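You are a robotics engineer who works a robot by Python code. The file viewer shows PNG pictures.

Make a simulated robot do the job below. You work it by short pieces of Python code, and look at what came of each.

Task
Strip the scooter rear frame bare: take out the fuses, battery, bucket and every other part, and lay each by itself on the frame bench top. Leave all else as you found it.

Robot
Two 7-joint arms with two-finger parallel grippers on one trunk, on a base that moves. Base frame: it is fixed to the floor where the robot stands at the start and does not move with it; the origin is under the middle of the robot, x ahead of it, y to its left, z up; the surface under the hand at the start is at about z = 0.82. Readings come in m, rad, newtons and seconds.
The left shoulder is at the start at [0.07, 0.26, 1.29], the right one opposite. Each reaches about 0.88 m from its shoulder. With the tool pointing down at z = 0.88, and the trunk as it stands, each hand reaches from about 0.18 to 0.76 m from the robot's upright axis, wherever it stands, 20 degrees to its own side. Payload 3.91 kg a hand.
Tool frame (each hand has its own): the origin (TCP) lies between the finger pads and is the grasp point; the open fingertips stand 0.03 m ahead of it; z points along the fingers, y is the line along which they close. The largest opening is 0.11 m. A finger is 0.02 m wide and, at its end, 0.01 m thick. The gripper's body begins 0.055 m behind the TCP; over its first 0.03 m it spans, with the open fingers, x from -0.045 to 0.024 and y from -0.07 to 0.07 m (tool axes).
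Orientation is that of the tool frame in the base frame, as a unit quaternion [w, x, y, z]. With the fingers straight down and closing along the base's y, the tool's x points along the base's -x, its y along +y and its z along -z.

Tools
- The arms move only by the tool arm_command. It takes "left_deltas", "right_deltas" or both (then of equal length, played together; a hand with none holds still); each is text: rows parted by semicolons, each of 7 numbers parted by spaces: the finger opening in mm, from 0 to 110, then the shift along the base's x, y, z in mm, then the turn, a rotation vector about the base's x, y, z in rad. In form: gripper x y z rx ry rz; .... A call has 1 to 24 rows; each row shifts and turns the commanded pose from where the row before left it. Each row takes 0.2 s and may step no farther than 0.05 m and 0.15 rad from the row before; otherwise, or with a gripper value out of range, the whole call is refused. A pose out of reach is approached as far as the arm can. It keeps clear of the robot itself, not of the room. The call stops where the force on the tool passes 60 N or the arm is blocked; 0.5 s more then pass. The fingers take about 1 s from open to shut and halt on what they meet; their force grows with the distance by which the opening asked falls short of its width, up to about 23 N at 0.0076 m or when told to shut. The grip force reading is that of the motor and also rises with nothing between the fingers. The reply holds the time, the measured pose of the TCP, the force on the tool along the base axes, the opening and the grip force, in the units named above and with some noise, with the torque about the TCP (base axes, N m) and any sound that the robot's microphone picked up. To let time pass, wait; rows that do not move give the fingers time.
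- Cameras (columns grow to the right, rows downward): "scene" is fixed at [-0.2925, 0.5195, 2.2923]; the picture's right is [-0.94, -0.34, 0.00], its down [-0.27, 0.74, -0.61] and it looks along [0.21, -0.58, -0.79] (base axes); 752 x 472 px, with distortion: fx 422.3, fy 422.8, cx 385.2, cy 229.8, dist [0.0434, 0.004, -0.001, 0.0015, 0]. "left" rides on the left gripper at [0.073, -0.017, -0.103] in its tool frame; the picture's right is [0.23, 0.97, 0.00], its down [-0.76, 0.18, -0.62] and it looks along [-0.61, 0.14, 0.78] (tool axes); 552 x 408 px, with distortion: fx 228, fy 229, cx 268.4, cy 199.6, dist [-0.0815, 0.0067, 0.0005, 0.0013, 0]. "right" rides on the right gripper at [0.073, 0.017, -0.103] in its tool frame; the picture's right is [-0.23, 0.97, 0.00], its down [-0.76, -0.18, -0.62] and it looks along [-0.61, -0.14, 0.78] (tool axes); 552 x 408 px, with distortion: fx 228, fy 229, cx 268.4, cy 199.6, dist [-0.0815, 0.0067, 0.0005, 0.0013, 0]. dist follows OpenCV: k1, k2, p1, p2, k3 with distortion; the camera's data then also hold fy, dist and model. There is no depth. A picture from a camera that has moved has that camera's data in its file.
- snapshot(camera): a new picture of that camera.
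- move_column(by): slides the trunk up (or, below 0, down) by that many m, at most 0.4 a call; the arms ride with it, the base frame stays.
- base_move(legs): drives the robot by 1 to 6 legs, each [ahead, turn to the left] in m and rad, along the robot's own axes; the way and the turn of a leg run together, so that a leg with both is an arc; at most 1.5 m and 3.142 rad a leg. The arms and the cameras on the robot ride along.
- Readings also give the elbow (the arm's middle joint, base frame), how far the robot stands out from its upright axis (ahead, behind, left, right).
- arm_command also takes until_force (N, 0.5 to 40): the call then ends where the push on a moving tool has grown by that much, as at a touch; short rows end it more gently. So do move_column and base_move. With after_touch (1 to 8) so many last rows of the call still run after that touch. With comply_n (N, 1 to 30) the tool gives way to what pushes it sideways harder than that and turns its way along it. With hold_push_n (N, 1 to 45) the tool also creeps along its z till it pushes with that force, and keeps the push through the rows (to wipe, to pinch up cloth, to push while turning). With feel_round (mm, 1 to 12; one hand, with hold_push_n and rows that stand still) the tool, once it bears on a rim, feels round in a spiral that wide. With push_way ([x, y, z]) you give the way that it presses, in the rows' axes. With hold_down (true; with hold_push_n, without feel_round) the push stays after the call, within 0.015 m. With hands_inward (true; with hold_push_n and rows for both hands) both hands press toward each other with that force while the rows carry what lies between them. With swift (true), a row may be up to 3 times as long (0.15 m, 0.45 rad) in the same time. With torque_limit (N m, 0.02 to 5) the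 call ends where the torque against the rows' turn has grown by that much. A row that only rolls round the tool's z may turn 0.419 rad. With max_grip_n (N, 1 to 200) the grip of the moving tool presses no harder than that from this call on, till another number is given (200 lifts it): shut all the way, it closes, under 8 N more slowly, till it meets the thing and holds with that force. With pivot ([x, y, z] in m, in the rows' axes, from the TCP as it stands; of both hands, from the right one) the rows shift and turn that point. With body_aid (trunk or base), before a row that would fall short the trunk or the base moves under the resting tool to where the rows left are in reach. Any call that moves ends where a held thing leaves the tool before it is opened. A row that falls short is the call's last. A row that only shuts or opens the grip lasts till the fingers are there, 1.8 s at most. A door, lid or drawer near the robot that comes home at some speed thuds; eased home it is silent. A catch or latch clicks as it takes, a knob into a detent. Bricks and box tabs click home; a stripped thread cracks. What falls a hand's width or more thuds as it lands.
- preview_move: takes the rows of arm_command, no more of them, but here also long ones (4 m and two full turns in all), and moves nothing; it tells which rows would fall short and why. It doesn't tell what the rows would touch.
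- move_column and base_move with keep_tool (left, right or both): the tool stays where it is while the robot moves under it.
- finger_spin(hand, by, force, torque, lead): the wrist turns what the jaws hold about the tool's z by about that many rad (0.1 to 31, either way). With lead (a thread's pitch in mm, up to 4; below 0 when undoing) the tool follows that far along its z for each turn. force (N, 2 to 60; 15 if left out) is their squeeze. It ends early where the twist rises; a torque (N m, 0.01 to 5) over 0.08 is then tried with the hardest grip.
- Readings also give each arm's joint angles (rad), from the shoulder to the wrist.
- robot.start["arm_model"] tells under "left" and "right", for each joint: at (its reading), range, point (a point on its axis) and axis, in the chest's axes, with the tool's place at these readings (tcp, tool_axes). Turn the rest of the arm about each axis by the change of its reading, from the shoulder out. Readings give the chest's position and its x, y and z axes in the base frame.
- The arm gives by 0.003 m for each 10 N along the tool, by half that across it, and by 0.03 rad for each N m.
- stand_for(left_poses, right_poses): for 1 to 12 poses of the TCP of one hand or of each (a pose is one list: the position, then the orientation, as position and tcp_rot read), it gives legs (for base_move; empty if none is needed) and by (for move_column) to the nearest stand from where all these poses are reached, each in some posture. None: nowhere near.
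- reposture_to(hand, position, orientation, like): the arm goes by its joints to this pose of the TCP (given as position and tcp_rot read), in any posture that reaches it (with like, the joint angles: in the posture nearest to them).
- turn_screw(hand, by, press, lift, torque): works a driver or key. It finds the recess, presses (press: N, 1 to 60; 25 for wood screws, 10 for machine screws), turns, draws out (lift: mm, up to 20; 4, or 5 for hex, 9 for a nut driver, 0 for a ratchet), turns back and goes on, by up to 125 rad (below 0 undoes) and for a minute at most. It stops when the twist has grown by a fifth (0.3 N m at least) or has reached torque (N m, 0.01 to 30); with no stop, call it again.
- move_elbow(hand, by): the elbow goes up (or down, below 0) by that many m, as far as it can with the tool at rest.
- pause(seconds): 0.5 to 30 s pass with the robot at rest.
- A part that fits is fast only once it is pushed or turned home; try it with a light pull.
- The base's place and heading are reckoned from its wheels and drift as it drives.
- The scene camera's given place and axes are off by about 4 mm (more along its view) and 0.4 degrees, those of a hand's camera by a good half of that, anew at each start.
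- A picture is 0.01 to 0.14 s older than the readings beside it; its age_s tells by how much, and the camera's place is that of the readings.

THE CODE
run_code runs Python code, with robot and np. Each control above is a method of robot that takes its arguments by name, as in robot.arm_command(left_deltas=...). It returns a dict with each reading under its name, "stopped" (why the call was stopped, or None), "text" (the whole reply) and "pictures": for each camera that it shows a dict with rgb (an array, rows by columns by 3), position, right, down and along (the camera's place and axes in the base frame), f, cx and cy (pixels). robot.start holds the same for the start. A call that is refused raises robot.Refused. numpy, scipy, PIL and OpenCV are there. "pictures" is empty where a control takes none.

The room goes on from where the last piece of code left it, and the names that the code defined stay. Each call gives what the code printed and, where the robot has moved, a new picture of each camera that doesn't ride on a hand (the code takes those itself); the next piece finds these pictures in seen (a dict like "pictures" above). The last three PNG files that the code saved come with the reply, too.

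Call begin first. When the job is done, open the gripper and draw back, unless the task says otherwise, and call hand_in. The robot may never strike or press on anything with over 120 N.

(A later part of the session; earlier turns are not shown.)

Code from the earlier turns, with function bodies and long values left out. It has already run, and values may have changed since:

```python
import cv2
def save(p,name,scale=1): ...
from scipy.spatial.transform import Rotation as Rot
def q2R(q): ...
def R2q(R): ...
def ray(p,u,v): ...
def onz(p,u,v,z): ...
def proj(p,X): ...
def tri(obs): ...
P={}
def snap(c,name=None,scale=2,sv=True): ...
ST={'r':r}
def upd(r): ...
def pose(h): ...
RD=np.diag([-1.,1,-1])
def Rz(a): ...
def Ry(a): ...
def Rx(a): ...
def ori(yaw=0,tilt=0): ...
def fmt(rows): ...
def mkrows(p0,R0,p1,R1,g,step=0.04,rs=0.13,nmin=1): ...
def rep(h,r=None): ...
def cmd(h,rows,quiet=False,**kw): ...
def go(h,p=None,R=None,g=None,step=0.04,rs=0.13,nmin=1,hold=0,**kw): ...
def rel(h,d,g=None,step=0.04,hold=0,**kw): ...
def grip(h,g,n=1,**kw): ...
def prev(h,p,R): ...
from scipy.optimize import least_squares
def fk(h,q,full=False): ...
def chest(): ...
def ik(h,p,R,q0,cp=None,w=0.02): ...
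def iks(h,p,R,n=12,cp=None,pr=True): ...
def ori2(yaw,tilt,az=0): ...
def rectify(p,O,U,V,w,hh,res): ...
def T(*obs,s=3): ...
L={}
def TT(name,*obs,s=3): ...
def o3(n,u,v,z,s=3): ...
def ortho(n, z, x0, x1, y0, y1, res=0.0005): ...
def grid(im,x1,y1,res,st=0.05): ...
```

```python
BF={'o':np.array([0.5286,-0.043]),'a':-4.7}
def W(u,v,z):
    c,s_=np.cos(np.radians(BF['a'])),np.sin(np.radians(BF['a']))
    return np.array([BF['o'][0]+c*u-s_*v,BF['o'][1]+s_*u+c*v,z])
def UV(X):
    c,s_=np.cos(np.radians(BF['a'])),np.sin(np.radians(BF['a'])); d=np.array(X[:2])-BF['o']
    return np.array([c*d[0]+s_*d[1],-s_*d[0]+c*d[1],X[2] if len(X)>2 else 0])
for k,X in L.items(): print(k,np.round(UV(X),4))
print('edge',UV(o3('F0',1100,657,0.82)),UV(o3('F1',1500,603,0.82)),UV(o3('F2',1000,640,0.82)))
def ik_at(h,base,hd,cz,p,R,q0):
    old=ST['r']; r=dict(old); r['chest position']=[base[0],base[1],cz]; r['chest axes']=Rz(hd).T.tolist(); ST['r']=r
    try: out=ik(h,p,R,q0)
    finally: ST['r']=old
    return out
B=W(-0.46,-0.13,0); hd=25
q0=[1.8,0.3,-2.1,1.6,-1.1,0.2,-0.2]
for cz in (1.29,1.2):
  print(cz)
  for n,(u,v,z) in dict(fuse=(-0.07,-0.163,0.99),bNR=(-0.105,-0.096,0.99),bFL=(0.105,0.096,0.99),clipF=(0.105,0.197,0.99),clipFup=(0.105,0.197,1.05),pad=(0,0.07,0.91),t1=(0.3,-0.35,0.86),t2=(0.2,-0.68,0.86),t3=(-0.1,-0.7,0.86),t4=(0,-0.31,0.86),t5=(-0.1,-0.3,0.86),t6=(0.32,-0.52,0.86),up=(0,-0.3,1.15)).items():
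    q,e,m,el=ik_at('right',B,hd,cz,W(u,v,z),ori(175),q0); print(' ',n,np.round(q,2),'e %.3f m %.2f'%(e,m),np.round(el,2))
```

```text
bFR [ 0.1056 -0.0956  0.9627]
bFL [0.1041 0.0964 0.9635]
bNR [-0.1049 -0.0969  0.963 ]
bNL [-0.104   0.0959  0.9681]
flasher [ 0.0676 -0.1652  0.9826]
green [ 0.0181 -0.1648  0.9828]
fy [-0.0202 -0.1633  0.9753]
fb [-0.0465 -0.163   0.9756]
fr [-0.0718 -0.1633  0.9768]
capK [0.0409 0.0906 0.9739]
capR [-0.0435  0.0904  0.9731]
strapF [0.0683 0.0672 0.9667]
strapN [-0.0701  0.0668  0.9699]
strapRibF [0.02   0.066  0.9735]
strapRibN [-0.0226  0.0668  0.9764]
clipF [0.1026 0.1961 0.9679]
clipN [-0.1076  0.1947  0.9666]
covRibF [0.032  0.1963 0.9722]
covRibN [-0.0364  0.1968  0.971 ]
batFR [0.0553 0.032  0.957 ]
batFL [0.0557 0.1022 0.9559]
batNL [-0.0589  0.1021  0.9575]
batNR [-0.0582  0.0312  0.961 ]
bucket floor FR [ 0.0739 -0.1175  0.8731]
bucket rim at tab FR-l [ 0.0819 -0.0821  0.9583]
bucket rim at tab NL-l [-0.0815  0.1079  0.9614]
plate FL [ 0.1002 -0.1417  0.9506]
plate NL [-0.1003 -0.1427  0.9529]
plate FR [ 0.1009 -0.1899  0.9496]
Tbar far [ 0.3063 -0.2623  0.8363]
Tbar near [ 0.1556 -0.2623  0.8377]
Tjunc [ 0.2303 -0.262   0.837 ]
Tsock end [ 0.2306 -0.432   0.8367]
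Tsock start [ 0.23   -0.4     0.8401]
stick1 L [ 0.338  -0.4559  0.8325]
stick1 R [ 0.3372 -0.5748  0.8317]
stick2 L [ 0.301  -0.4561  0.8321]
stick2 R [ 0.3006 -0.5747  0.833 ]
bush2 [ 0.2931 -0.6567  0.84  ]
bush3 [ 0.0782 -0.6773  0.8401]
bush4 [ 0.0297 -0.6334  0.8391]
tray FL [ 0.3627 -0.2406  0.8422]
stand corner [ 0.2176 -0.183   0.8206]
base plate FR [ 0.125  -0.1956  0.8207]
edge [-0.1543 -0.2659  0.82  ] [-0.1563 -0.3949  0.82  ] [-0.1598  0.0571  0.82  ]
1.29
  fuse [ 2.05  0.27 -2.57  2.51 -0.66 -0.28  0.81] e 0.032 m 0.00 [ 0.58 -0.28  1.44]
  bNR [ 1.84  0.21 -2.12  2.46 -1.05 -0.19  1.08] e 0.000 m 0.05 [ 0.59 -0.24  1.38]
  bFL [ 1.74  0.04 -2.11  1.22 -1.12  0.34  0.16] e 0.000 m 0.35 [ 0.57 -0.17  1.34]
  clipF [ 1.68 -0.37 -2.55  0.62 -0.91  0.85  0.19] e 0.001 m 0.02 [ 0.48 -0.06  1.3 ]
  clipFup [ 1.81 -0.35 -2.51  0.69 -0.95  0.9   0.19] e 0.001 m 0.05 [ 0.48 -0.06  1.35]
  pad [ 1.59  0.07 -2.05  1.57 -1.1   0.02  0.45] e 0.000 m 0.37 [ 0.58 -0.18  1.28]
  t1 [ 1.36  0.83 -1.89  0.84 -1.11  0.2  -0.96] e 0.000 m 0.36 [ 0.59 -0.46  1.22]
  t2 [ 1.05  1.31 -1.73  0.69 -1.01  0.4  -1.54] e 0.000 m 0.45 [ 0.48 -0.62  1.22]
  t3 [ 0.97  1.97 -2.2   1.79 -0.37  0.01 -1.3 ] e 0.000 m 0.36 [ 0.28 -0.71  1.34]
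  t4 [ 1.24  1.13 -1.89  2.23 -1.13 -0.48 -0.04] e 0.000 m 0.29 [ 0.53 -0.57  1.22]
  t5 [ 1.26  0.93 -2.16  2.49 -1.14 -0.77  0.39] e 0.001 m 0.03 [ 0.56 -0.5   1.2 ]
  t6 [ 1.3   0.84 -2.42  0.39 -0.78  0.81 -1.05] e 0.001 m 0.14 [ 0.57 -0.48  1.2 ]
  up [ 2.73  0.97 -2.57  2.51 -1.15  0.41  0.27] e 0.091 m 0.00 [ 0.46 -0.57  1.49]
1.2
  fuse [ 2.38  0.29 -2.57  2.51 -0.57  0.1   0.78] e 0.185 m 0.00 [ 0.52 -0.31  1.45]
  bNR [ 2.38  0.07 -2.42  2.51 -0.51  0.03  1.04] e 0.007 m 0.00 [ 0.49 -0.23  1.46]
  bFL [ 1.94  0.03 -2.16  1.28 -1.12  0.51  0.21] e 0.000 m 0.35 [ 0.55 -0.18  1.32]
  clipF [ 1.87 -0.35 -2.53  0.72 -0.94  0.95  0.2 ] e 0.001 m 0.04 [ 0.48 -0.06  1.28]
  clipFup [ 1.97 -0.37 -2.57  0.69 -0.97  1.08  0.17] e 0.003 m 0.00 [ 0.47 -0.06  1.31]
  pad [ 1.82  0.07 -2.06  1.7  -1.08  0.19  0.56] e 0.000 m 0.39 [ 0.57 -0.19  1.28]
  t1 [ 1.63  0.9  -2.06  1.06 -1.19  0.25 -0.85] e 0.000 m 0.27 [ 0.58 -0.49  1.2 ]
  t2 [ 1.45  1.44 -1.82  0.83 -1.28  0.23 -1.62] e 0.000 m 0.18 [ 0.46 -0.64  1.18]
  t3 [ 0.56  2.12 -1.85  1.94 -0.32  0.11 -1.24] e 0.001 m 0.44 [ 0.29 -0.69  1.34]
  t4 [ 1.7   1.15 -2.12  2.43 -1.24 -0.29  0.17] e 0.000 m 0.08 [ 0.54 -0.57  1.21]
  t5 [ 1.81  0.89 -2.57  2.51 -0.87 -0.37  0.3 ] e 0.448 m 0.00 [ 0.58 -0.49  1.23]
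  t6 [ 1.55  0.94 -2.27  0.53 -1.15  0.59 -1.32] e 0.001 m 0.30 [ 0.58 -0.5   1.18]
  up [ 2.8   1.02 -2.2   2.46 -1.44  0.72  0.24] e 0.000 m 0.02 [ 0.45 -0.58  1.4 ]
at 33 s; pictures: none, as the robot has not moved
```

```python
go('right',[0.47,-0.30,1.15],ori(180),quiet=True)
go('left',[0.45,0.33,1.2],ori(-40),quiet=True)
r=upd(robot.move_column(by=0.08))
B=W(-0.47,-0.13,0); cur=np.array(r['robot x, y, heading']); print(cur,B)
d=B[:2]-cur[:2]; a=np.arctan2(d[1],d[0])
r=upd(robot.base_move(legs=[[0,float(a-cur[2])],[float(np.linalg.norm(d)),0],[0,float(np.radians(23)-a)]]))
print(r['text'])
```

```text
[0.0005 0.0052 0.    ] [ 0.0495 -0.1341  0.    ]
time_s: 48.8
left_position: [0.3341, 0.3375, 1.28]
left_tcp_rot: [0.001, 0.148, 0.989, 0.001]
left_wrist_force: [0.7, -0.8, 0.4]
left_ft_torque: [0.01, 0.0, -0.02]
left_width: 0.1101
left_grasp_force: 0.1
left_joint angles: [2.449, 0.735, -2.248, 2.063, -1.253, 0.525, 2.07]
left_elbow: [0.1054, 0.422, 1.585]
right_position: [0.5953, -0.2334, 1.2284]
right_tcp_rot: [-0.001, 0.98, 0.2, -0.001]
right_wrist_force: [0.7, -0.3, -0.5]
right_ft_torque: [0.03, 0.02, 0.0]
right_width: 0.1099
right_grasp_force: 0.0
right_joint angles: [2.244, 0.698, -2.138, 2.047, -1.248, 0.398, -0.304]
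right_elbow: [0.5327, -0.4576, 1.5473]
trunk travel left (down, up): [-0.878, 0.062]
robot x, y, heading: [0.0458, -0.1404, 0.402]
stands out: [0.57, 0.284, 0.575, 0.563]
chest position: [0.0469, -0.1406, 1.3676]
chest axes: [[0.9205, 0.3907, -0.0002], [-0.3907, 0.9205, 0.0005], [0.0004, -0.0003, 1.0]]
at 49 s; pictures: scene
```

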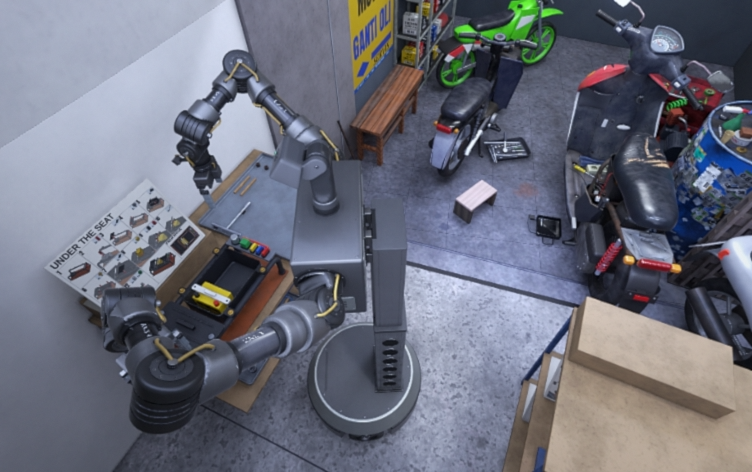

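```python
def view(h,name,target,yaw,tilt=22,dist=0.24,quiet=True):
    # put the camera so that target lies about 20 deg off the tool axis in the free part of the picture
    R=Rz(yaw)@Ry(tilt)@RD
    d=R@np.array([-0.36,-0.08 if h=='right' else 0.08,0.93]); d/=np.linalg.norm(d)
    cam=np.array(target)-d*dist
    tcp=cam-R@np.array([0.073,0.017 if h=='right' else -0.017,-0.103])
    r=go(h,tcp,R,hold=2,quiet=quiet)
    p=snap(h,name,sv=False); p['tcp']=pose(h)
    if np.linalg.norm(pose(h)[0]-tcp)>0.005: print('short',name,tcp,pose(h)[0])
    return p
def show(name,rows=290,s=3): save(P[name]['rgb'][:rows],name+'.png',s)
views=[((0,-0.02),175,20,0.27),((0.0,-0.12),175,10,0.24),((0,0.08),175,10,0.24),((0.0,0),235,15,0.27),((0.0,0.0),270,12,0.27),((0.0,0),175,0,0.27),((0,0),120,15,0.27),((0,0),85,12,0.27)]
for i,((u,v),yaw,tilt,dist) in enumerate(views):
    view('right','C%d'%i,W(u,v,0.96),yaw,tilt,dist)
    print(i,pose('right')[0],ST['r']['right_joint angles'])
im=np.vstack([np.hstack([P['C%d'%(2*j+k)]['rgb'][:260] for k in range(2)]) for j in range(4)])
save(im,'m.png',1.4)
```

```text
0 [ 0.4985 -0.0648  1.1095] [1.95, 0.028, -2.079, 2.164, -1.251, -0.14, 0.99]
1 [ 0.5106 -0.1636  1.0781] [1.892, 0.377, -2.154, 2.299, -1.15, -0.19, 0.744]
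2 [0.528  0.0333 1.081 ] [1.822, -0.052, -2.051, 1.655, -1.162, 0.072, 0.599]
3 [ 0.5234 -0.0553  1.1098] [1.951, 0.291, -2.128, 2.133, -0.92, -0.162, -0.365]
4 [ 0.5329 -0.0528  1.1083] [1.943, 0.335, -2.15, 2.007, -0.827, 0.049, -1.119]
5 [ 0.5529 -0.0475  1.1095] [1.876, 0.232, -2.037, 1.805, -1.121, 0.204, 0.469]
6 [ 0.5169 -0.0348  1.1094] [1.929, -0.035, -2.098, 1.782, -1.244, 0.262, 1.602]
7 [ 0.5239 -0.0342  1.1099] [1.901, 0.031, -2.082, 1.698, -1.223, 0.374, 2.084]
at 66 s; pictures: scene, m.png
```

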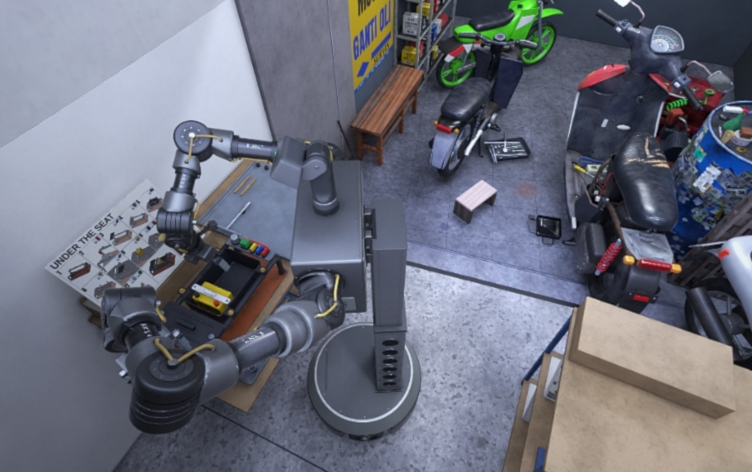

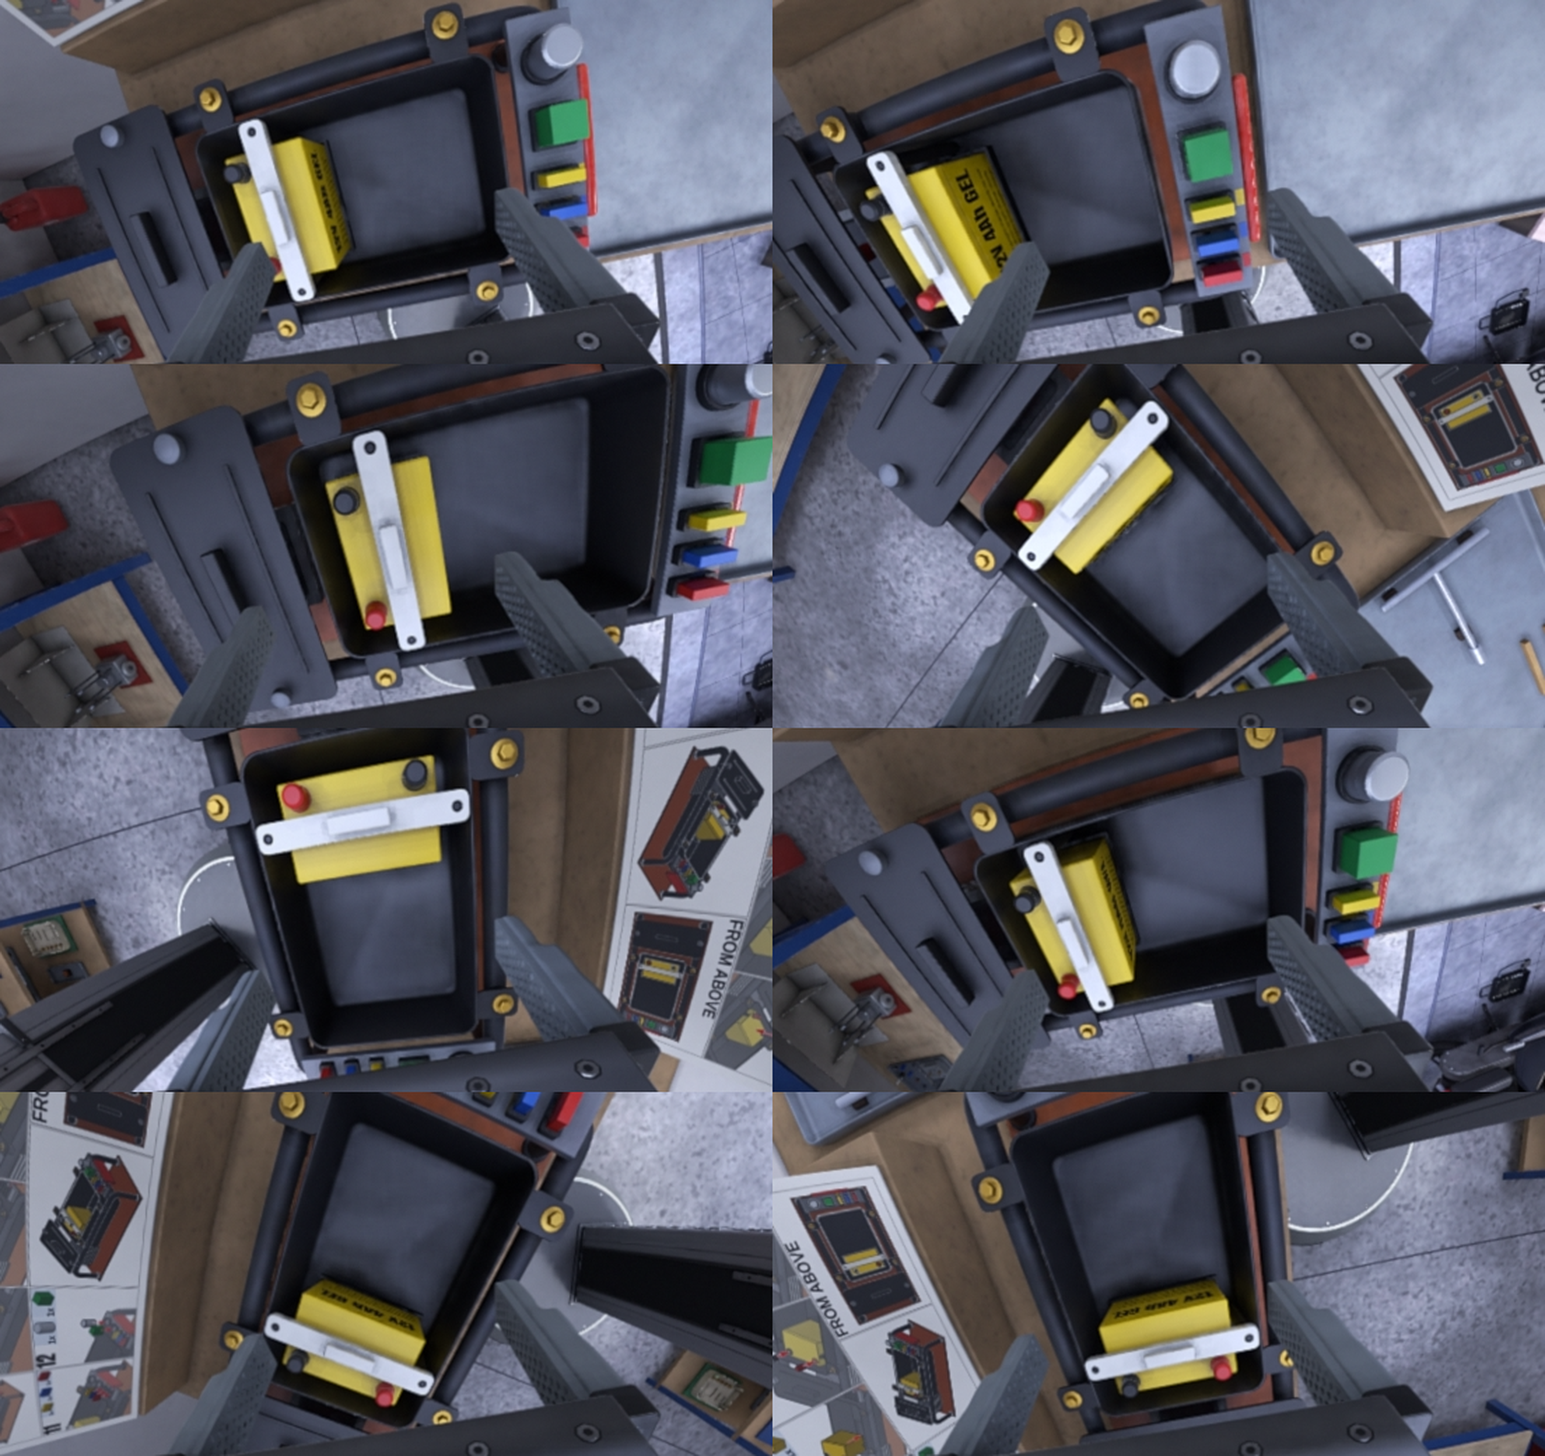

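```python
from scipy import ndimage as ndi
def blob(p,uv,kind,rad=14):
    im=p['rgb'].astype(float); u0,v0=int(round(uv[0])),int(round(uv[1]))
    if u0<6 or v0<6 or u0>545 or v0>300: return None
    a,b=max(0,v0-rad),max(0,u0-rad)
    c=im[a:v0+rad+1,b:u0+rad+1]
    c=cv2.resize(c,None,fx=4,fy=4,interpolation=cv2.INTER_CUBIC)
    if kind=='gold': m=(c[...,0]-c[...,2])>30
    else: m=c.mean(2)<140
    m=ndi.binary_fill_holes(m) if kind=='gold' else m
    lab,n=ndi.label(m); best=None
    for k in range(1,n+1):
        yy,xx=np.nonzero(lab==k)
        if len(yy)<(700 if kind=='gold' else 80): continue
        if yy.min()==0 or xx.min()==0 or yy.max()==m.shape[0]-1 or xx.max()==m.shape[1]-1: continue
        q=np.array([(xx.mean()+.5)/4-.5+b,(yy.mean()+.5)/4-.5+a])
        if best is None or np.linalg.norm(q-uv)<np.linalg.norm(best-uv): best=q
    return best
names=['bFR','bFL','bNR','bNL','strapF','strapN']
obs=[]
skip={(2,'bNR'),(3,'bNR'),(5,'bFR'),(6,'bNL'),(6,'bFL'),(7,'bNL')}
for i in range(8):
    p=P['C%d'%i]
    for j,n in enumerate(names):
        if (i,n) in skip: continue
        uv=proj(p,L[n])[0]; q=blob(p,uv,'gold' if n[0]=='b' else 'dark',20)
        if q is not None and np.linalg.norm(q-uv)<14: obs.append((i,j,q)); print(i,n,np.round(q-uv,1),end='; ')
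    print()
def corr(p,c):
    M=np.stack([p['right'],p['down'],p['along']],1)
    U_,_,V_=np.linalg.svd(M); M=U_@V_
    M2=M@Rot.from_rotvec(c[3:6]).as_matrix(); q=dict(p)
    q['position']=np.array(p['position'])+M@c[:3]; q['right'],q['down'],q['along']=M2.T
    return q
def res(x):
    c=x[:6]; X=x[6:].reshape(-1,3); out=[]
    pc=[corr(P['C%d'%i],c) for i in range(8)]
    for i,j,q in obs: out+=list(proj(pc[i],X[j])[0]-q)
    return np.r_[np.array(out)/0.4,c[:3]/0.002,c[3:]/0.004]
x0=np.r_[np.zeros(6),np.concatenate([L[n] for n in names])]
s_=least_squares(res,x0,loss='soft_l1')
print(s_.x[:6]); X=s_.x[6:].reshape(-1,3)
for n,x in zip(names,X): print(n,x,x-L[n])
print(np.round(res(s_.x)[:-6]*0.4,1))
```

```text
0 bFR [-2.5  7.6]; 0 bFL [1.9 7.1]; 0 bNR [-1.8  2.2]; 0 bNL [3.5 1.7]; 0 strapF [-0.   5.2]; 0 strapN [1.5 3.1]; 
1 bFL [0.7 7.6]; 1 bNR [-2.7  2.9]; 1 strapF [-1.9  6.7]; 
2 bNL [1.2 1.2]; 2 strapF [-0.   5.9]; 2 strapN [0.5 3.2]; 
3 bFR [-5.  3.]; 3 bNL [1.6 4.9]; 3 strapF [-2.8  5. ]; 3 strapN [-0.7  4.7]; 
4 bFR [-3.1  0.9]; 4 bFL [-4.3  3.9]; 4 bNR [-0.6  0.8]; 4 bNL [0.3 5.6]; 4 strapF [-2.2  3.2]; 4 strapN [-1.4  4.3]; 
5 bFL [1.8 8.1]; 5 bNR [-1.9  2.9]; 5 bNL [1.8 1.3]; 5 strapF [-0.1  7. ]; 5 strapN [0.8 3.4]; 
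6 bNR [0.1 5.2]; 6 strapF [2.1 4.7]; 6 strapN [2.2 2.6]; 
7 bFR [5.2 5.1]; 7 bFL [4.5 1.6]; 7 strapF [3.  3.2]; 7 strapN [2.7 1.4]; 
[-0.0002 -0.003   0.0003  0.0006 -0.0001  0.0012]
bFR [ 0.6215 -0.1428  0.9639] [-0.0045  0.0041  0.0011]
bFL [0.6355 0.0444 0.9645] [-0.0048 -0.0002  0.001 ]
bNR [ 0.4167 -0.128   0.9638] [0.0006 0.0029 0.0009]
bNL [0.4295 0.0603 0.9617] [-0.0032 -0.0008 -0.0063]
strapF [0.5991 0.0187 0.97  ] [-0.0031  0.0003  0.0033]
strapN [0.4617 0.0291 0.9682] [-0.0025 -0.0002 -0.0018]
[-0.   0.5 -0.9 -0.3 -0.2  0.7 -0.2  0.6 -0.7  0.1 -0.1  0.9  0.8  0.1
  0.4  0.3  0.7  0.1  0.4  0.4  0.6  1.   0.3  0.8  0.3  0.1  0.3 -0.4
  0.3 -0.6  0.1 -0.3 -0.1 -0.3 -0.1 -0.2  0.2  0.  -0.  -0.3 -0.3 -0.5
 -0.3 -0.5  0.4  0.1  0.1 -0.   0.4 -0.5  0.3 -0.1  0.4 -0.3 -1.1 -0.
 -0.6 -0.2 -0.2 -0.2 -0.7 -0.  -1.5  0.3 -1.1  0.1 -0.7 -0.1]
at 66 s; pictures: none, as the robot has not moved
```

```python
obsF=[]
for i in range(3):
    p=P['F%d'%i]
    for j,n in enumerate(names):
        if i==0 and n in('bNL','strapN'): continue
        uv=proj(p,L[n])[0]; q=blob(p,uv,'gold' if n[0]=='b' else 'dark',14)
        if q is not None and np.linalg.norm(q-uv)<5: obsF.append((i,j,q))
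print(len(obsF))
def res2(x):
    c=x[:6]; b=x[6:10]; X=x[10:].reshape(-1,3); out=[]
    pc=[corr(P['C%d'%i],c) for i in range(8)]
    for i,j,q in obs: out+=list(proj(pc[i],X[j])[0]-q)
    pf=[corr(P['F%d'%i],c) for i in range(3)]
    X0=(X-[0.53,-0.04,0])@Rz(b[3]).T+[0.53,-0.04,0]+b[:3]
    for i,j,q in obsF: out+=list(proj(pf[i],X0[j])[0]-q)
    return np.r_[np.array(out)/0.4,c[:3]/0.002,c[3:]/0.004,b[2]/0.001]
x0=np.r_[np.zeros(10),np.concatenate([L[n] for n in names])]
s_=least_squares(res2,x0,loss='soft_l1')
print(s_.x[:10]); X=s_.x[10:].reshape(-1,3)
for n,x in zip(names,X): print(n,x)
print(np.round(res2(s_.x)[:-7]*0.4,1))
print(np.linalg.norm(X[0]-X[1]),np.linalg.norm(X[0]-X[2]),np.linalg.norm(X[4]-X[5]))
CAL={'right':s_.x[:6].copy(),'left':np.zeros(6)}
p=P['C0']; t,R=p['tcp']
im=cv2.resize(p['rgb'],None,fx=4,fy=4,interpolation=cv2.INTER_CUBIC)
for pp,col in ((p,(255,0,0)),(corr(p,CAL['right']),(0,255,0))):
    for sx in(-1,1):
        for y in(-0.055,0.055,-0.065,0.065):
            uv=proj(pp,t+R@[sx*0.01,y,0.03])[0]; cv2.circle(im,tuple(((uv+.5)*4-.5).astype(int).tolist()),3,col,-1)
save(im[450:1000,550:1800],'m.png')
```

```text
16
[ 0.0001 -0.0028 -0.0018 -0.0005 -0.001   0.0004  0.0047 -0.0011  0.0001
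 -0.3132]
bFR [ 0.6229 -0.1441  0.9625]
bFL [0.6365 0.0458 0.9631]
bNR [ 0.4151 -0.129   0.9628]
bNL [0.429  0.0609 0.9627]
strapF [0.5995 0.0193 0.9696]
strapN [0.4616 0.0293 0.9691]
[ 0.4  0.3 -0.5 -0.   0.1  1.  -0.3  0.7 -0.3  0.3 -0.   0.8  2.5 -0.2
  1.6  0.1  2.  -0.1  0.   0.7 -0.1  1.6 -0.   1.   0.6 -0.1  0.2 -0.3
  0.2 -0.4  0.3 -0.2  0.1 -0.4 -0.3 -0.5  0.1 -0.1 -0.1 -0.1 -0.4 -0.4
 -0.2 -0.2  0.4  0.   0.2 -0.   0.4 -0.3  0.4  0.   0.5 -0.2 -0.7  0.1
 -0.4 -0.2 -0.3 -0.1 -0.7 -0.1 -1.1  0.1 -0.9  0.  -0.9  0.1 -1.8  0.2
 -0.9  0.1 -1.7 -0.1 -1.2 -0.1  0.2  0.4  0.5  0.2  0.2 -0.1  0.6 -0.1
  0.6  0.3  0.7  0.2 -0.2 -0.   0.1 -0.4 -0.1 -0.  -0.1 -0.2  0.1 -0.4
 -0.1 -0. ]
0.1903550396266383 0.20834612669930871 0.1383457356635362
at 66 s; pictures: m.png
```

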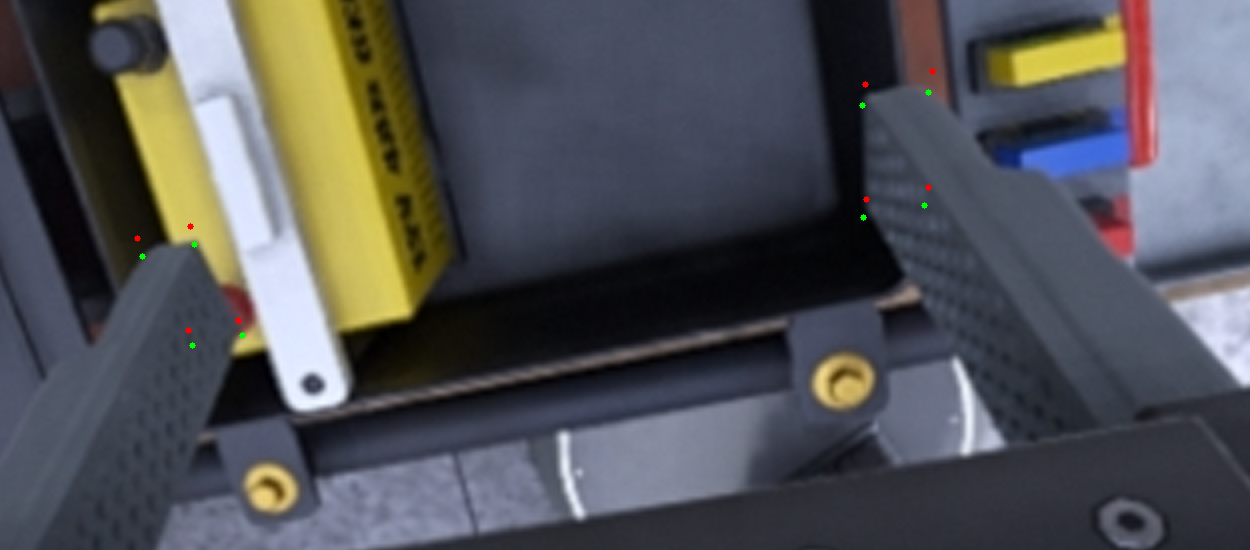

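```python
CAL['right']=np.array([-0.0003,-0.0023,-0.001,0,-0.0005,0.0005])
_snap=snap
def snap(c,name=None,scale=2,sv=False):
    r=robot.snapshot(camera=c); p=r['pictures'][c]
    if c in CAL: p=corr(p,CAL[c]); p['tcp']=pose(c)
    if name: P[name]=p
    return p
for i in range(8): P['C%d'%i]=corr(P['C%d'%i],CAL['right'])
BF['o']=np.array([0.5259,-0.0416]); BF['a']=-4.3
def O(yaw=180,tilt=0,az=0): return Rz(BF['a'])@ori2(yaw,tilt,az)
def mark(name,pts=[],box=None,s=4,out=None):
    p=P[name]; im=cv2.resize(p['rgb'],None,fx=s,fy=s,interpolation=cv2.INTER_CUBIC)
    for X in pts:
        uv=proj(p,X)[0]; cv2.circle(im,tuple(((uv+.5)*s-.5).astype(int).tolist()),3,(255,0,255),-1)
    if box: im=im[box[1]*s:box[3]*s,box[0]*s:box[2]*s]
    save(im,(out or name)+'.png')
def fine(h,p,R,g=None,n=2,tol=0.0006,**kw):
    r=go(h,p,R,g,hold=1,quiet=True,**kw)
    for i in range(n):
        if r['stopped']: break
        pp,RR=pose(h)
        if np.linalg.norm(pp-p)<tol and Rot.from_matrix(R@RR.T).magnitude()<0.006: break
        r=go(h,p,R,g,hold=1,quiet=True)
    return r
def where(h='right'):
    p,R=pose(h); r=ST['r']
    print(h,'uv',np.round(UV(p),4),'F',r.get(h+'_mean force',r[h+'_wrist_force']),'T',r[h+'_ft_torque'],'w',r[h+'_width'],'gf',r[h+'_grasp_force'],'q',np.round(r[h+'_joint angles'],2),'stop',r['stopped'])
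_rep=rep
def rep(h,r=None):
    r=r or ST['r']; where(h)
    known=('time_s','left_','right_','trunk travel','robot x','stands out','chest ','right joints allow','left joints allow')
    for l in r['text'].split('\n'):
        if not l.startswith(known): print('   >>',l)
go('right',W(-0.04,-0.1,1.08),O(150),g=48,quiet=True)
fine('right',W(-0.072,-0.163,1.02),O(180)); where()
snap('right','a')
mark('a',[W(u,-0.163+dv,0.976) for u in(-0.072,-0.046,-0.02) for dv in(-0.014,0,0.014)]+[W(0.018,-0.165,0.983),W(0.0676,-0.165,0.983)],box=(120,0,420,260))
```

```text
right uv [-0.0716 -0.1638  1.02  ] F [-0.4, -0.4, 0.7] T [-0.03, -0.03, -0.02] w 0.0484 gf 0.2 q [ 1.71  0.43 -2.21  2.39 -1.06 -0.32  0.74] stop None
at 71 s; pictures: scene, a.png
```

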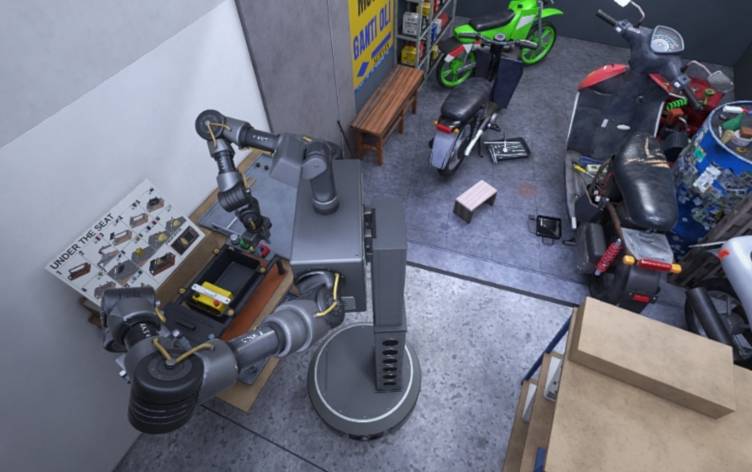

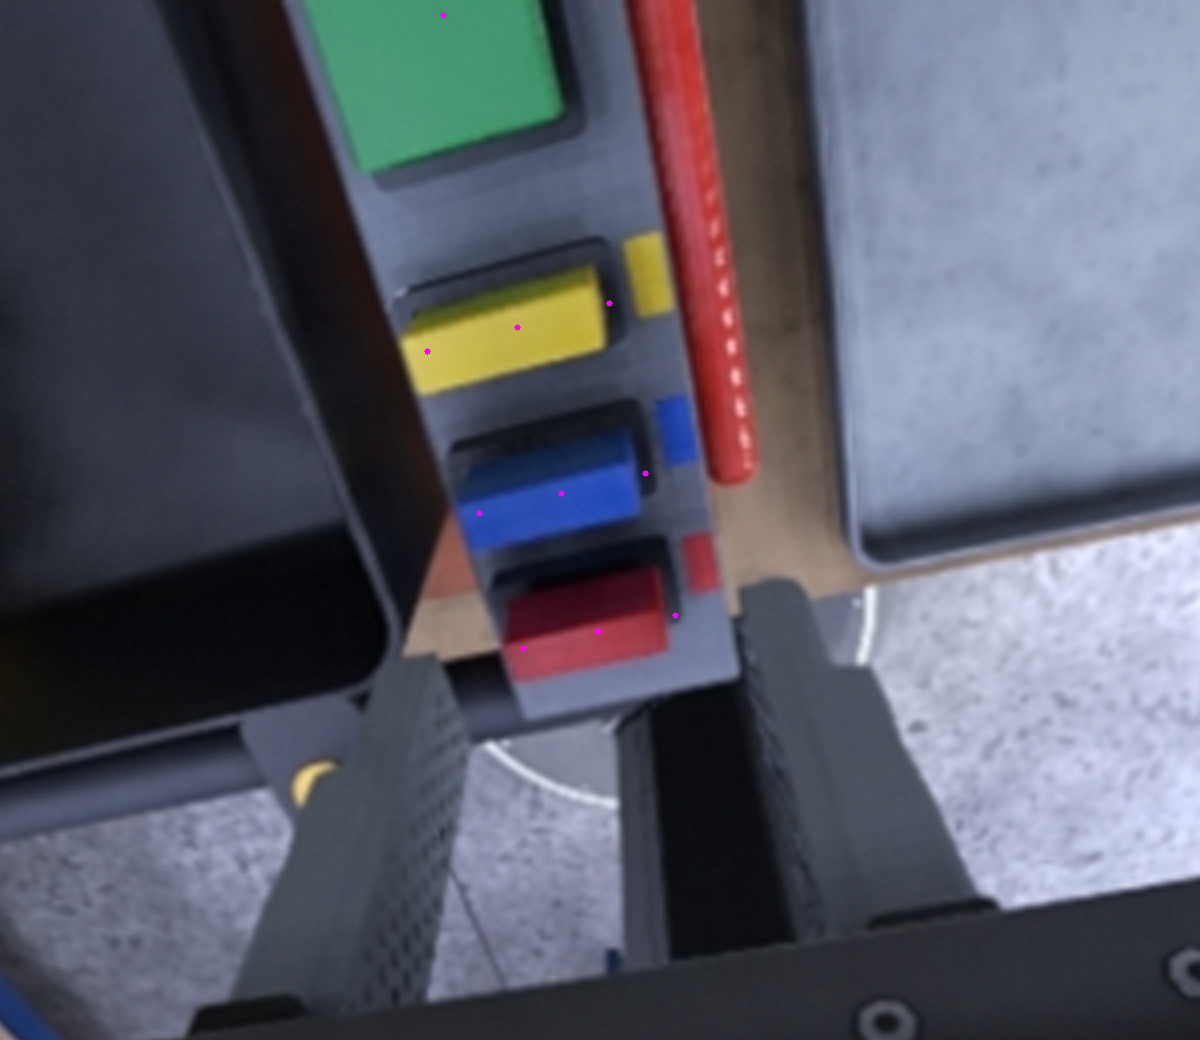

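```python
def pull(h,dist=0.024,step=0.004,n=1):
    for k in range(n):
        r=rel(h,[0,0,dist/n],step=step,hold=2)
        if r['stopped']: break
    return r
fine('right',W(-0.0725,-0.161,1.01),O(180),g=44)
go('right',W(-0.0725,-0.161,0.991),O(180),step=0.01,until_force=6)
grip('right',0)
pull('right',0.024,n=3)
snap('right','a'); mark('a',box=(120,0,420,260),s=3)
```

```text
right uv [-0.0719 -0.1606  0.9909] F [-0.2, -0.6, -0.8] T [0.04, 0.01, -0.02] w 0.0441 gf 0.0 q [ 1.62  0.43 -2.21  2.34 -1.07 -0.38  0.7 ] stop None
right uv [-0.0718 -0.161   0.9905] F [-0.26, -0.42, 0.11] T [-0.05, 0.0, 0.01] w 0.0353 gf 23.3 q [ 1.62  0.43 -2.21  2.34 -1.07 -0.38  0.7 ] stop None
right uv [-0.0718 -0.161   0.9906] F [-4.73, 1.81, -25.09] T [0.05, -0.11, -0.01] w 0.0353 gf 23.2 q [ 1.62  0.42 -2.21  2.34 -1.07 -0.38  0.7 ] stop None
right uv [-0.0732 -0.1615  0.9907] F [-3.86, 5.02, -43.73] T [0.05, 0.12, -0.03] w 0.0353 gf 23.2 q [ 1.63  0.43 -2.2   2.35 -1.07 -0.37  0.71] stop None
right uv [-0.0764 -0.1613  1.0012] F [-4.4, -2.9, 16.6] T [-0.07, 0.22, -0.01] w 0.0278 gf 23.3 q [ 1.65  0.44 -2.19  2.36 -1.08 -0.35  0.72] stop stopped in row 3 (right hand): the force on the tool passed its limit at 73 N (the readings are from after the stop); the commanded pose is now the measured one
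   >> stops so far: 1, the hardest at 73 N
   >> stopped in row 3 (right hand): the force on the tool passed its limit at 73 N (the readings are from after the stop); the commanded pose is now the measured one
at 77 s; hardest force stop 73 N; pictures: scene, a.png
```

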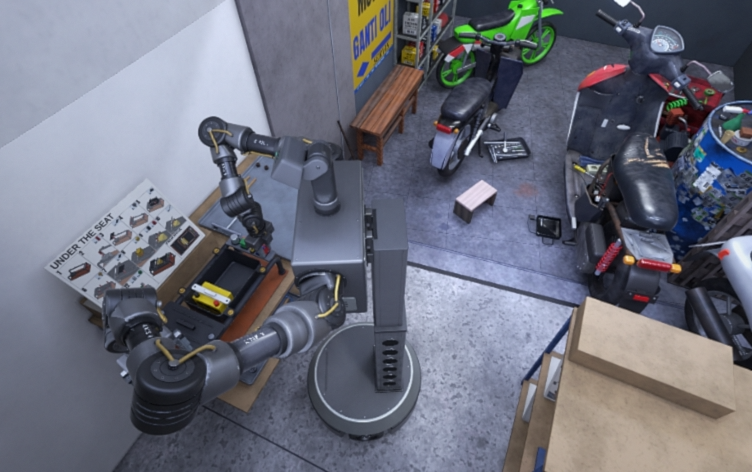

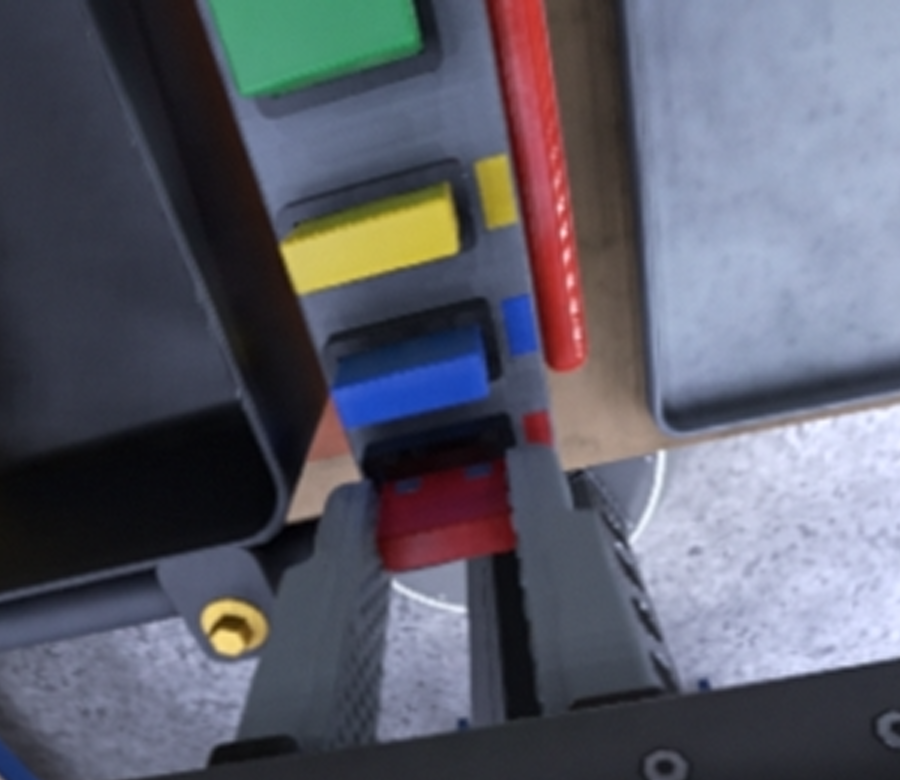

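```python
go('right',W(-0.074,-0.161,1.006),O(180),step=0.003,hold=2)
rel('right',[0,0,0.03],step=0.005,until_force=20,hold=2)
snap('right','a'); mark('a',box=(120,0,420,260),s=4)
```

```text
right uv [-0.0731 -0.1612  1.001 ] F [0.18, 0.13, -0.13] T [0.01, 0.03, 0.01] w 0.0278 gf 22.6 q [ 1.65  0.44 -2.19  2.36 -1.08 -0.35  0.72] stop None
   >> stops so far: 1, the hardest at 73 N
right uv [-0.0719 -0.1614  1.0296] F [0.0, -0.24, -0.09] T [-0.01, 0.02, 0.01] w 0.0278 gf 23.4 q [ 1.73  0.44 -2.16  2.42 -1.1  -0.28  0.77] stop None
   >> stops so far: 1, the hardest at 73 N
at 80 s; pictures: scene, a.png
```

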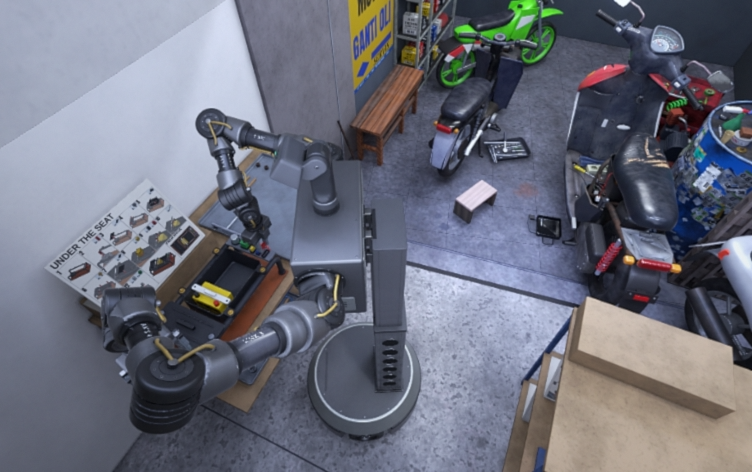

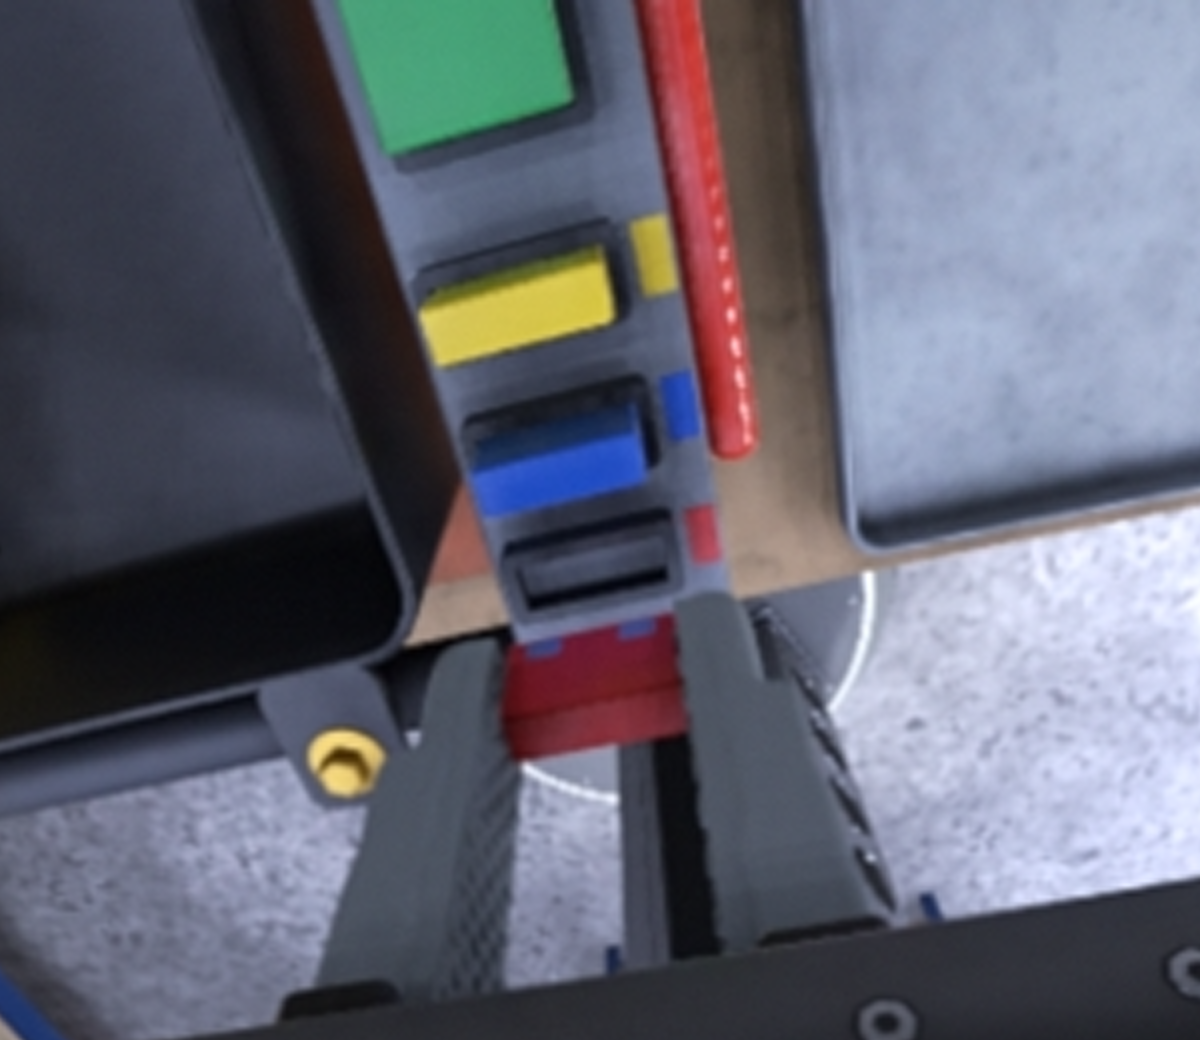

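```python
def col(z,**kw):
    d=z-ST['r']['chest position'][2]
    if abs(d)>0.004:
        r=upd(robot.move_column(by=float(d),**kw))
        if r['stopped']: print('col',r['stopped'])
def chk(h,p,R,czs=(1.2,1.25,1.3,1.35,1.42)):
    c,C=chest()
    for cz in czs:
        q,e,m,el=ik(h,p,R,ST['r'][h+'_joint angles'],cp=[c[0],c[1],cz]); print('  cz',cz,np.round(q,2),'e %.3f m %.2f'%(e,m),np.round(el,2))
chk('right',W(0.31,-0.30,0.86),O(180))
chk('right',W(0.31,-0.40,0.86),O(180))
go('right',W(0.0,-0.26,1.07),O(180),quiet=True)
go('right',W(0.2,-0.36,1.04),O(180),quiet=True)
col(1.24)
go('right',W(0.31,-0.345,0.92),O(180),hold=2)
snap('right','a'); mark('a',[W(0.31,-0.31,0.823),W(0.23,-0.262,0.837),W(0.2306,-0.432,0.837)],box=(0,0,552,290),s=2)
```

```text
cz 1.2 [ 1.6   0.64 -2.12  0.81 -1.18  0.38 -0.86] e 0.000 m 0.28 [ 0.59 -0.42  1.19]
  cz 1.25 [ 1.47  0.6  -2.06  0.67 -1.14  0.37 -0.92] e 0.000 m 0.33 [ 0.59 -0.4   1.2 ]
  cz 1.3 [ 1.36  0.51 -2.17  0.5  -1.02  0.49 -0.91] e 0.001 m 0.40 [ 0.58 -0.37  1.21]
  cz 1.35 [ 1.26  0.42 -2.48  0.38 -0.71  0.73 -0.65] e 0.001 m 0.09 [ 0.57 -0.35  1.22]
  cz 1.42 [ 1.08  0.37 -2.57  0.2  -0.45  0.77 -0.46] e 0.170 m 0.00 [ 0.54 -0.34  1.23]
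  cz 1.2 [ 1.59  0.8  -2.11  0.77 -1.19  0.38 -1.06] e 0.000 m 0.27 [ 0.57 -0.47  1.19]
  cz 1.25 [ 1.45  0.75 -2.06  0.63 -1.13  0.39 -1.1 ] e 0.000 m 0.33 [ 0.57 -0.46  1.2 ]
  cz 1.3 [ 1.34  0.66 -2.18  0.48 -0.99  0.54 -1.05] e 0.001 m 0.39 [ 0.57 -0.43  1.21]
  cz 1.35 [ 1.23  0.57 -2.47  0.37 -0.66  0.76 -0.76] e 0.001 m 0.10 [ 0.56 -0.41  1.22]
  cz 1.42 [ 1.03  0.51 -2.57  0.18 -0.35  0.82 -0.51] e 0.167 m 0.00 [ 0.53 -0.4   1.22]
right uv [ 0.3093 -0.3454  0.921 ] F [0.36, -0.19, 0.1] T [0.03, -0.01, 0.02] w 0.0278 gf 22.9 q [ 1.69  0.74 -2.22  0.89 -1.16  0.41 -0.88] stop None
   >> stops so far: 1, the hardest at 73 N
at 87 s; pictures: scene, a.png
```

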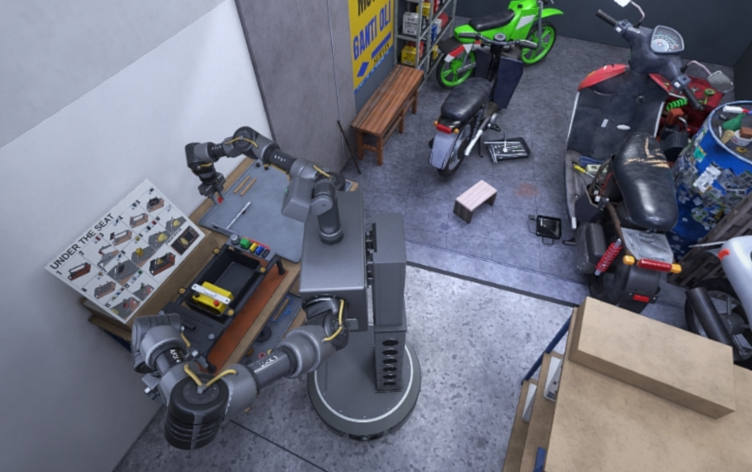

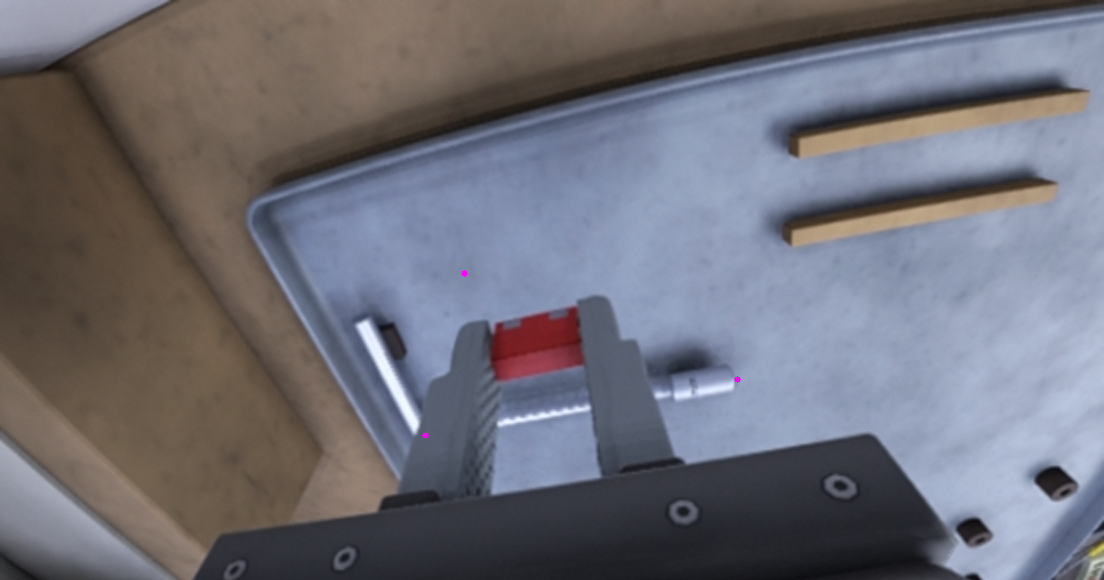

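```python
def rep(h,r=None):
    r=r or ST['r']; where(h)
    known=('time_s','left_','right_','trunk travel','robot x','stands out','chest ','right joints allow','left joints allow','stops so far','stopped in')
    for l in r['text'].split('\n'):
        if not l.startswith(known): print('   >>',l)
def touch(h,dist=0.03,f=2.5,step=0.002):
    return rel(h,[0,0,-dist],step=step,until_force=f)
go('right',W(0.325,-0.315,0.875),O(180),hold=1)
r=touch('right',0.025)
print(r['text'])
```

```text
right uv [ 0.3254 -0.3168  0.8766] F [-0.5, -0.2, 0.1] T [0.02, -0.02, 0.01] w 0.0278 gf 22.7 q [ 1.54  0.58 -2.26  0.64 -1.08  0.53 -0.9 ] stop None
right uv [ 0.3255 -0.3145  0.8599] F [-0.2, 0.5, 0.8] T [-0.04, -0.01, -0.01] w 0.0278 gf 23.2 q [ 1.51  0.56 -2.27  0.59 -1.05  0.55 -0.9 ] stop stopped in row 10 (right hand): the force on the tool changed by as much as was asked; the commanded pose now lies on the row's line, as far along as the tool got
time_s: 90.5
left_position: [0.335, 0.338, 1.1578]
left_tcp_rot: [0.001, 0.148, 0.989, 0.0]
left_wrist_force: [0.1, 0.7, -0.3]
left_ft_torque: [0.0, -0.02, 0.01]
left_width: 0.1101
left_grasp_force: 0.1
left_joint angles: [2.459, 0.733, -2.244, 2.058, -1.264, 0.541, 2.065]
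left_elbow: [0.1044, 0.4208, 1.4579]
right_position: [0.8269, -0.3796, 0.8599]
right_tcp_rot: [0.0, 0.999, -0.036, 0.0]
right_wrist_force: [-0.2, 0.5, 0.8]
right_ft_torque: [-0.04, -0.01, -0.01]
right_width: 0.0278
right_grasp_force: 23.2
right_joint angles: [1.506, 0.56, -2.271, 0.593, -1.054, 0.55, -0.897]
right_elbow: [0.5918, -0.3899, 1.1993]
right joints allow a turn about the tool's z of: [4.189, -2.269]
trunk travel left (down, up): [-0.749, 0.191]
robot x, y, heading: [0.0458, -0.1404, 0.401]
stands out: [0.708, 0.284, 0.575, 0.599]
chest position: [0.0474, -0.1396, 1.2381]
chest axes: [[0.9209, 0.3899, -0.0002], [-0.3899, 0.9209, 0.0], [0.0002, 0.0001, 1.0]]
stops so far: 1, the hardest at 73 N
stopped in row 10 (right hand): the force on the tool changed by as much as was asked; the commanded pose now lies on the row's line, as far along as the tool got
at 91 s; pictures: scene
```

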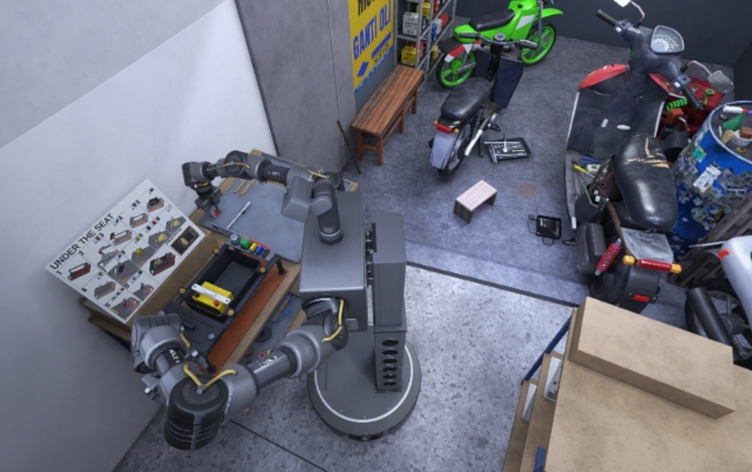

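```python
grip('right',42,n=2)
rel('right',[0,0,0.04],step=0.015,quiet=True)
snap('right','a'); mark('a',box=(60,0,500,290),s=2)
go('right',W(0.2,-0.36,1.0),O(180),quiet=True)
col(1.37)
go('right',W(-0.02,-0.2,1.06),O(180),quiet=True)
fine('right',W(-0.046,-0.161,1.015),O(180),g=44)
go('right',W(-0.046,-0.161,0.996),O(180),step=0.01,until_force=6)
grip('right',0)
snap('right','b'); mark('b',box=(120,0,420,260),s=3)
```

```text
right uv [ 0.3254 -0.3145  0.8597] F [0.02, -0.11, 0.02] T [0.0, 0.02, 0.0] w 0.042 gf 0.0 q [ 1.51  0.56 -2.27  0.59 -1.05  0.55 -0.9 ] stop None
right uv [-0.0456 -0.1608  0.9953] F [0.3, 0.7, 0.3] T [-0.01, -0.01, -0.02] w 0.044 gf 0.1 q [ 1.54  0.53 -2.06  2.25 -1.19 -0.33  0.58] stop None
right uv [-0.0454 -0.1606  0.9953] F [0.03, 0.12, -0.04] T [0.0, -0.02, -0.02] w 0.0278 gf 23.1 q [ 1.54  0.53 -2.06  2.25 -1.19 -0.33  0.58] stop None
at 103 s; pictures: scene, a.png, b.png
```

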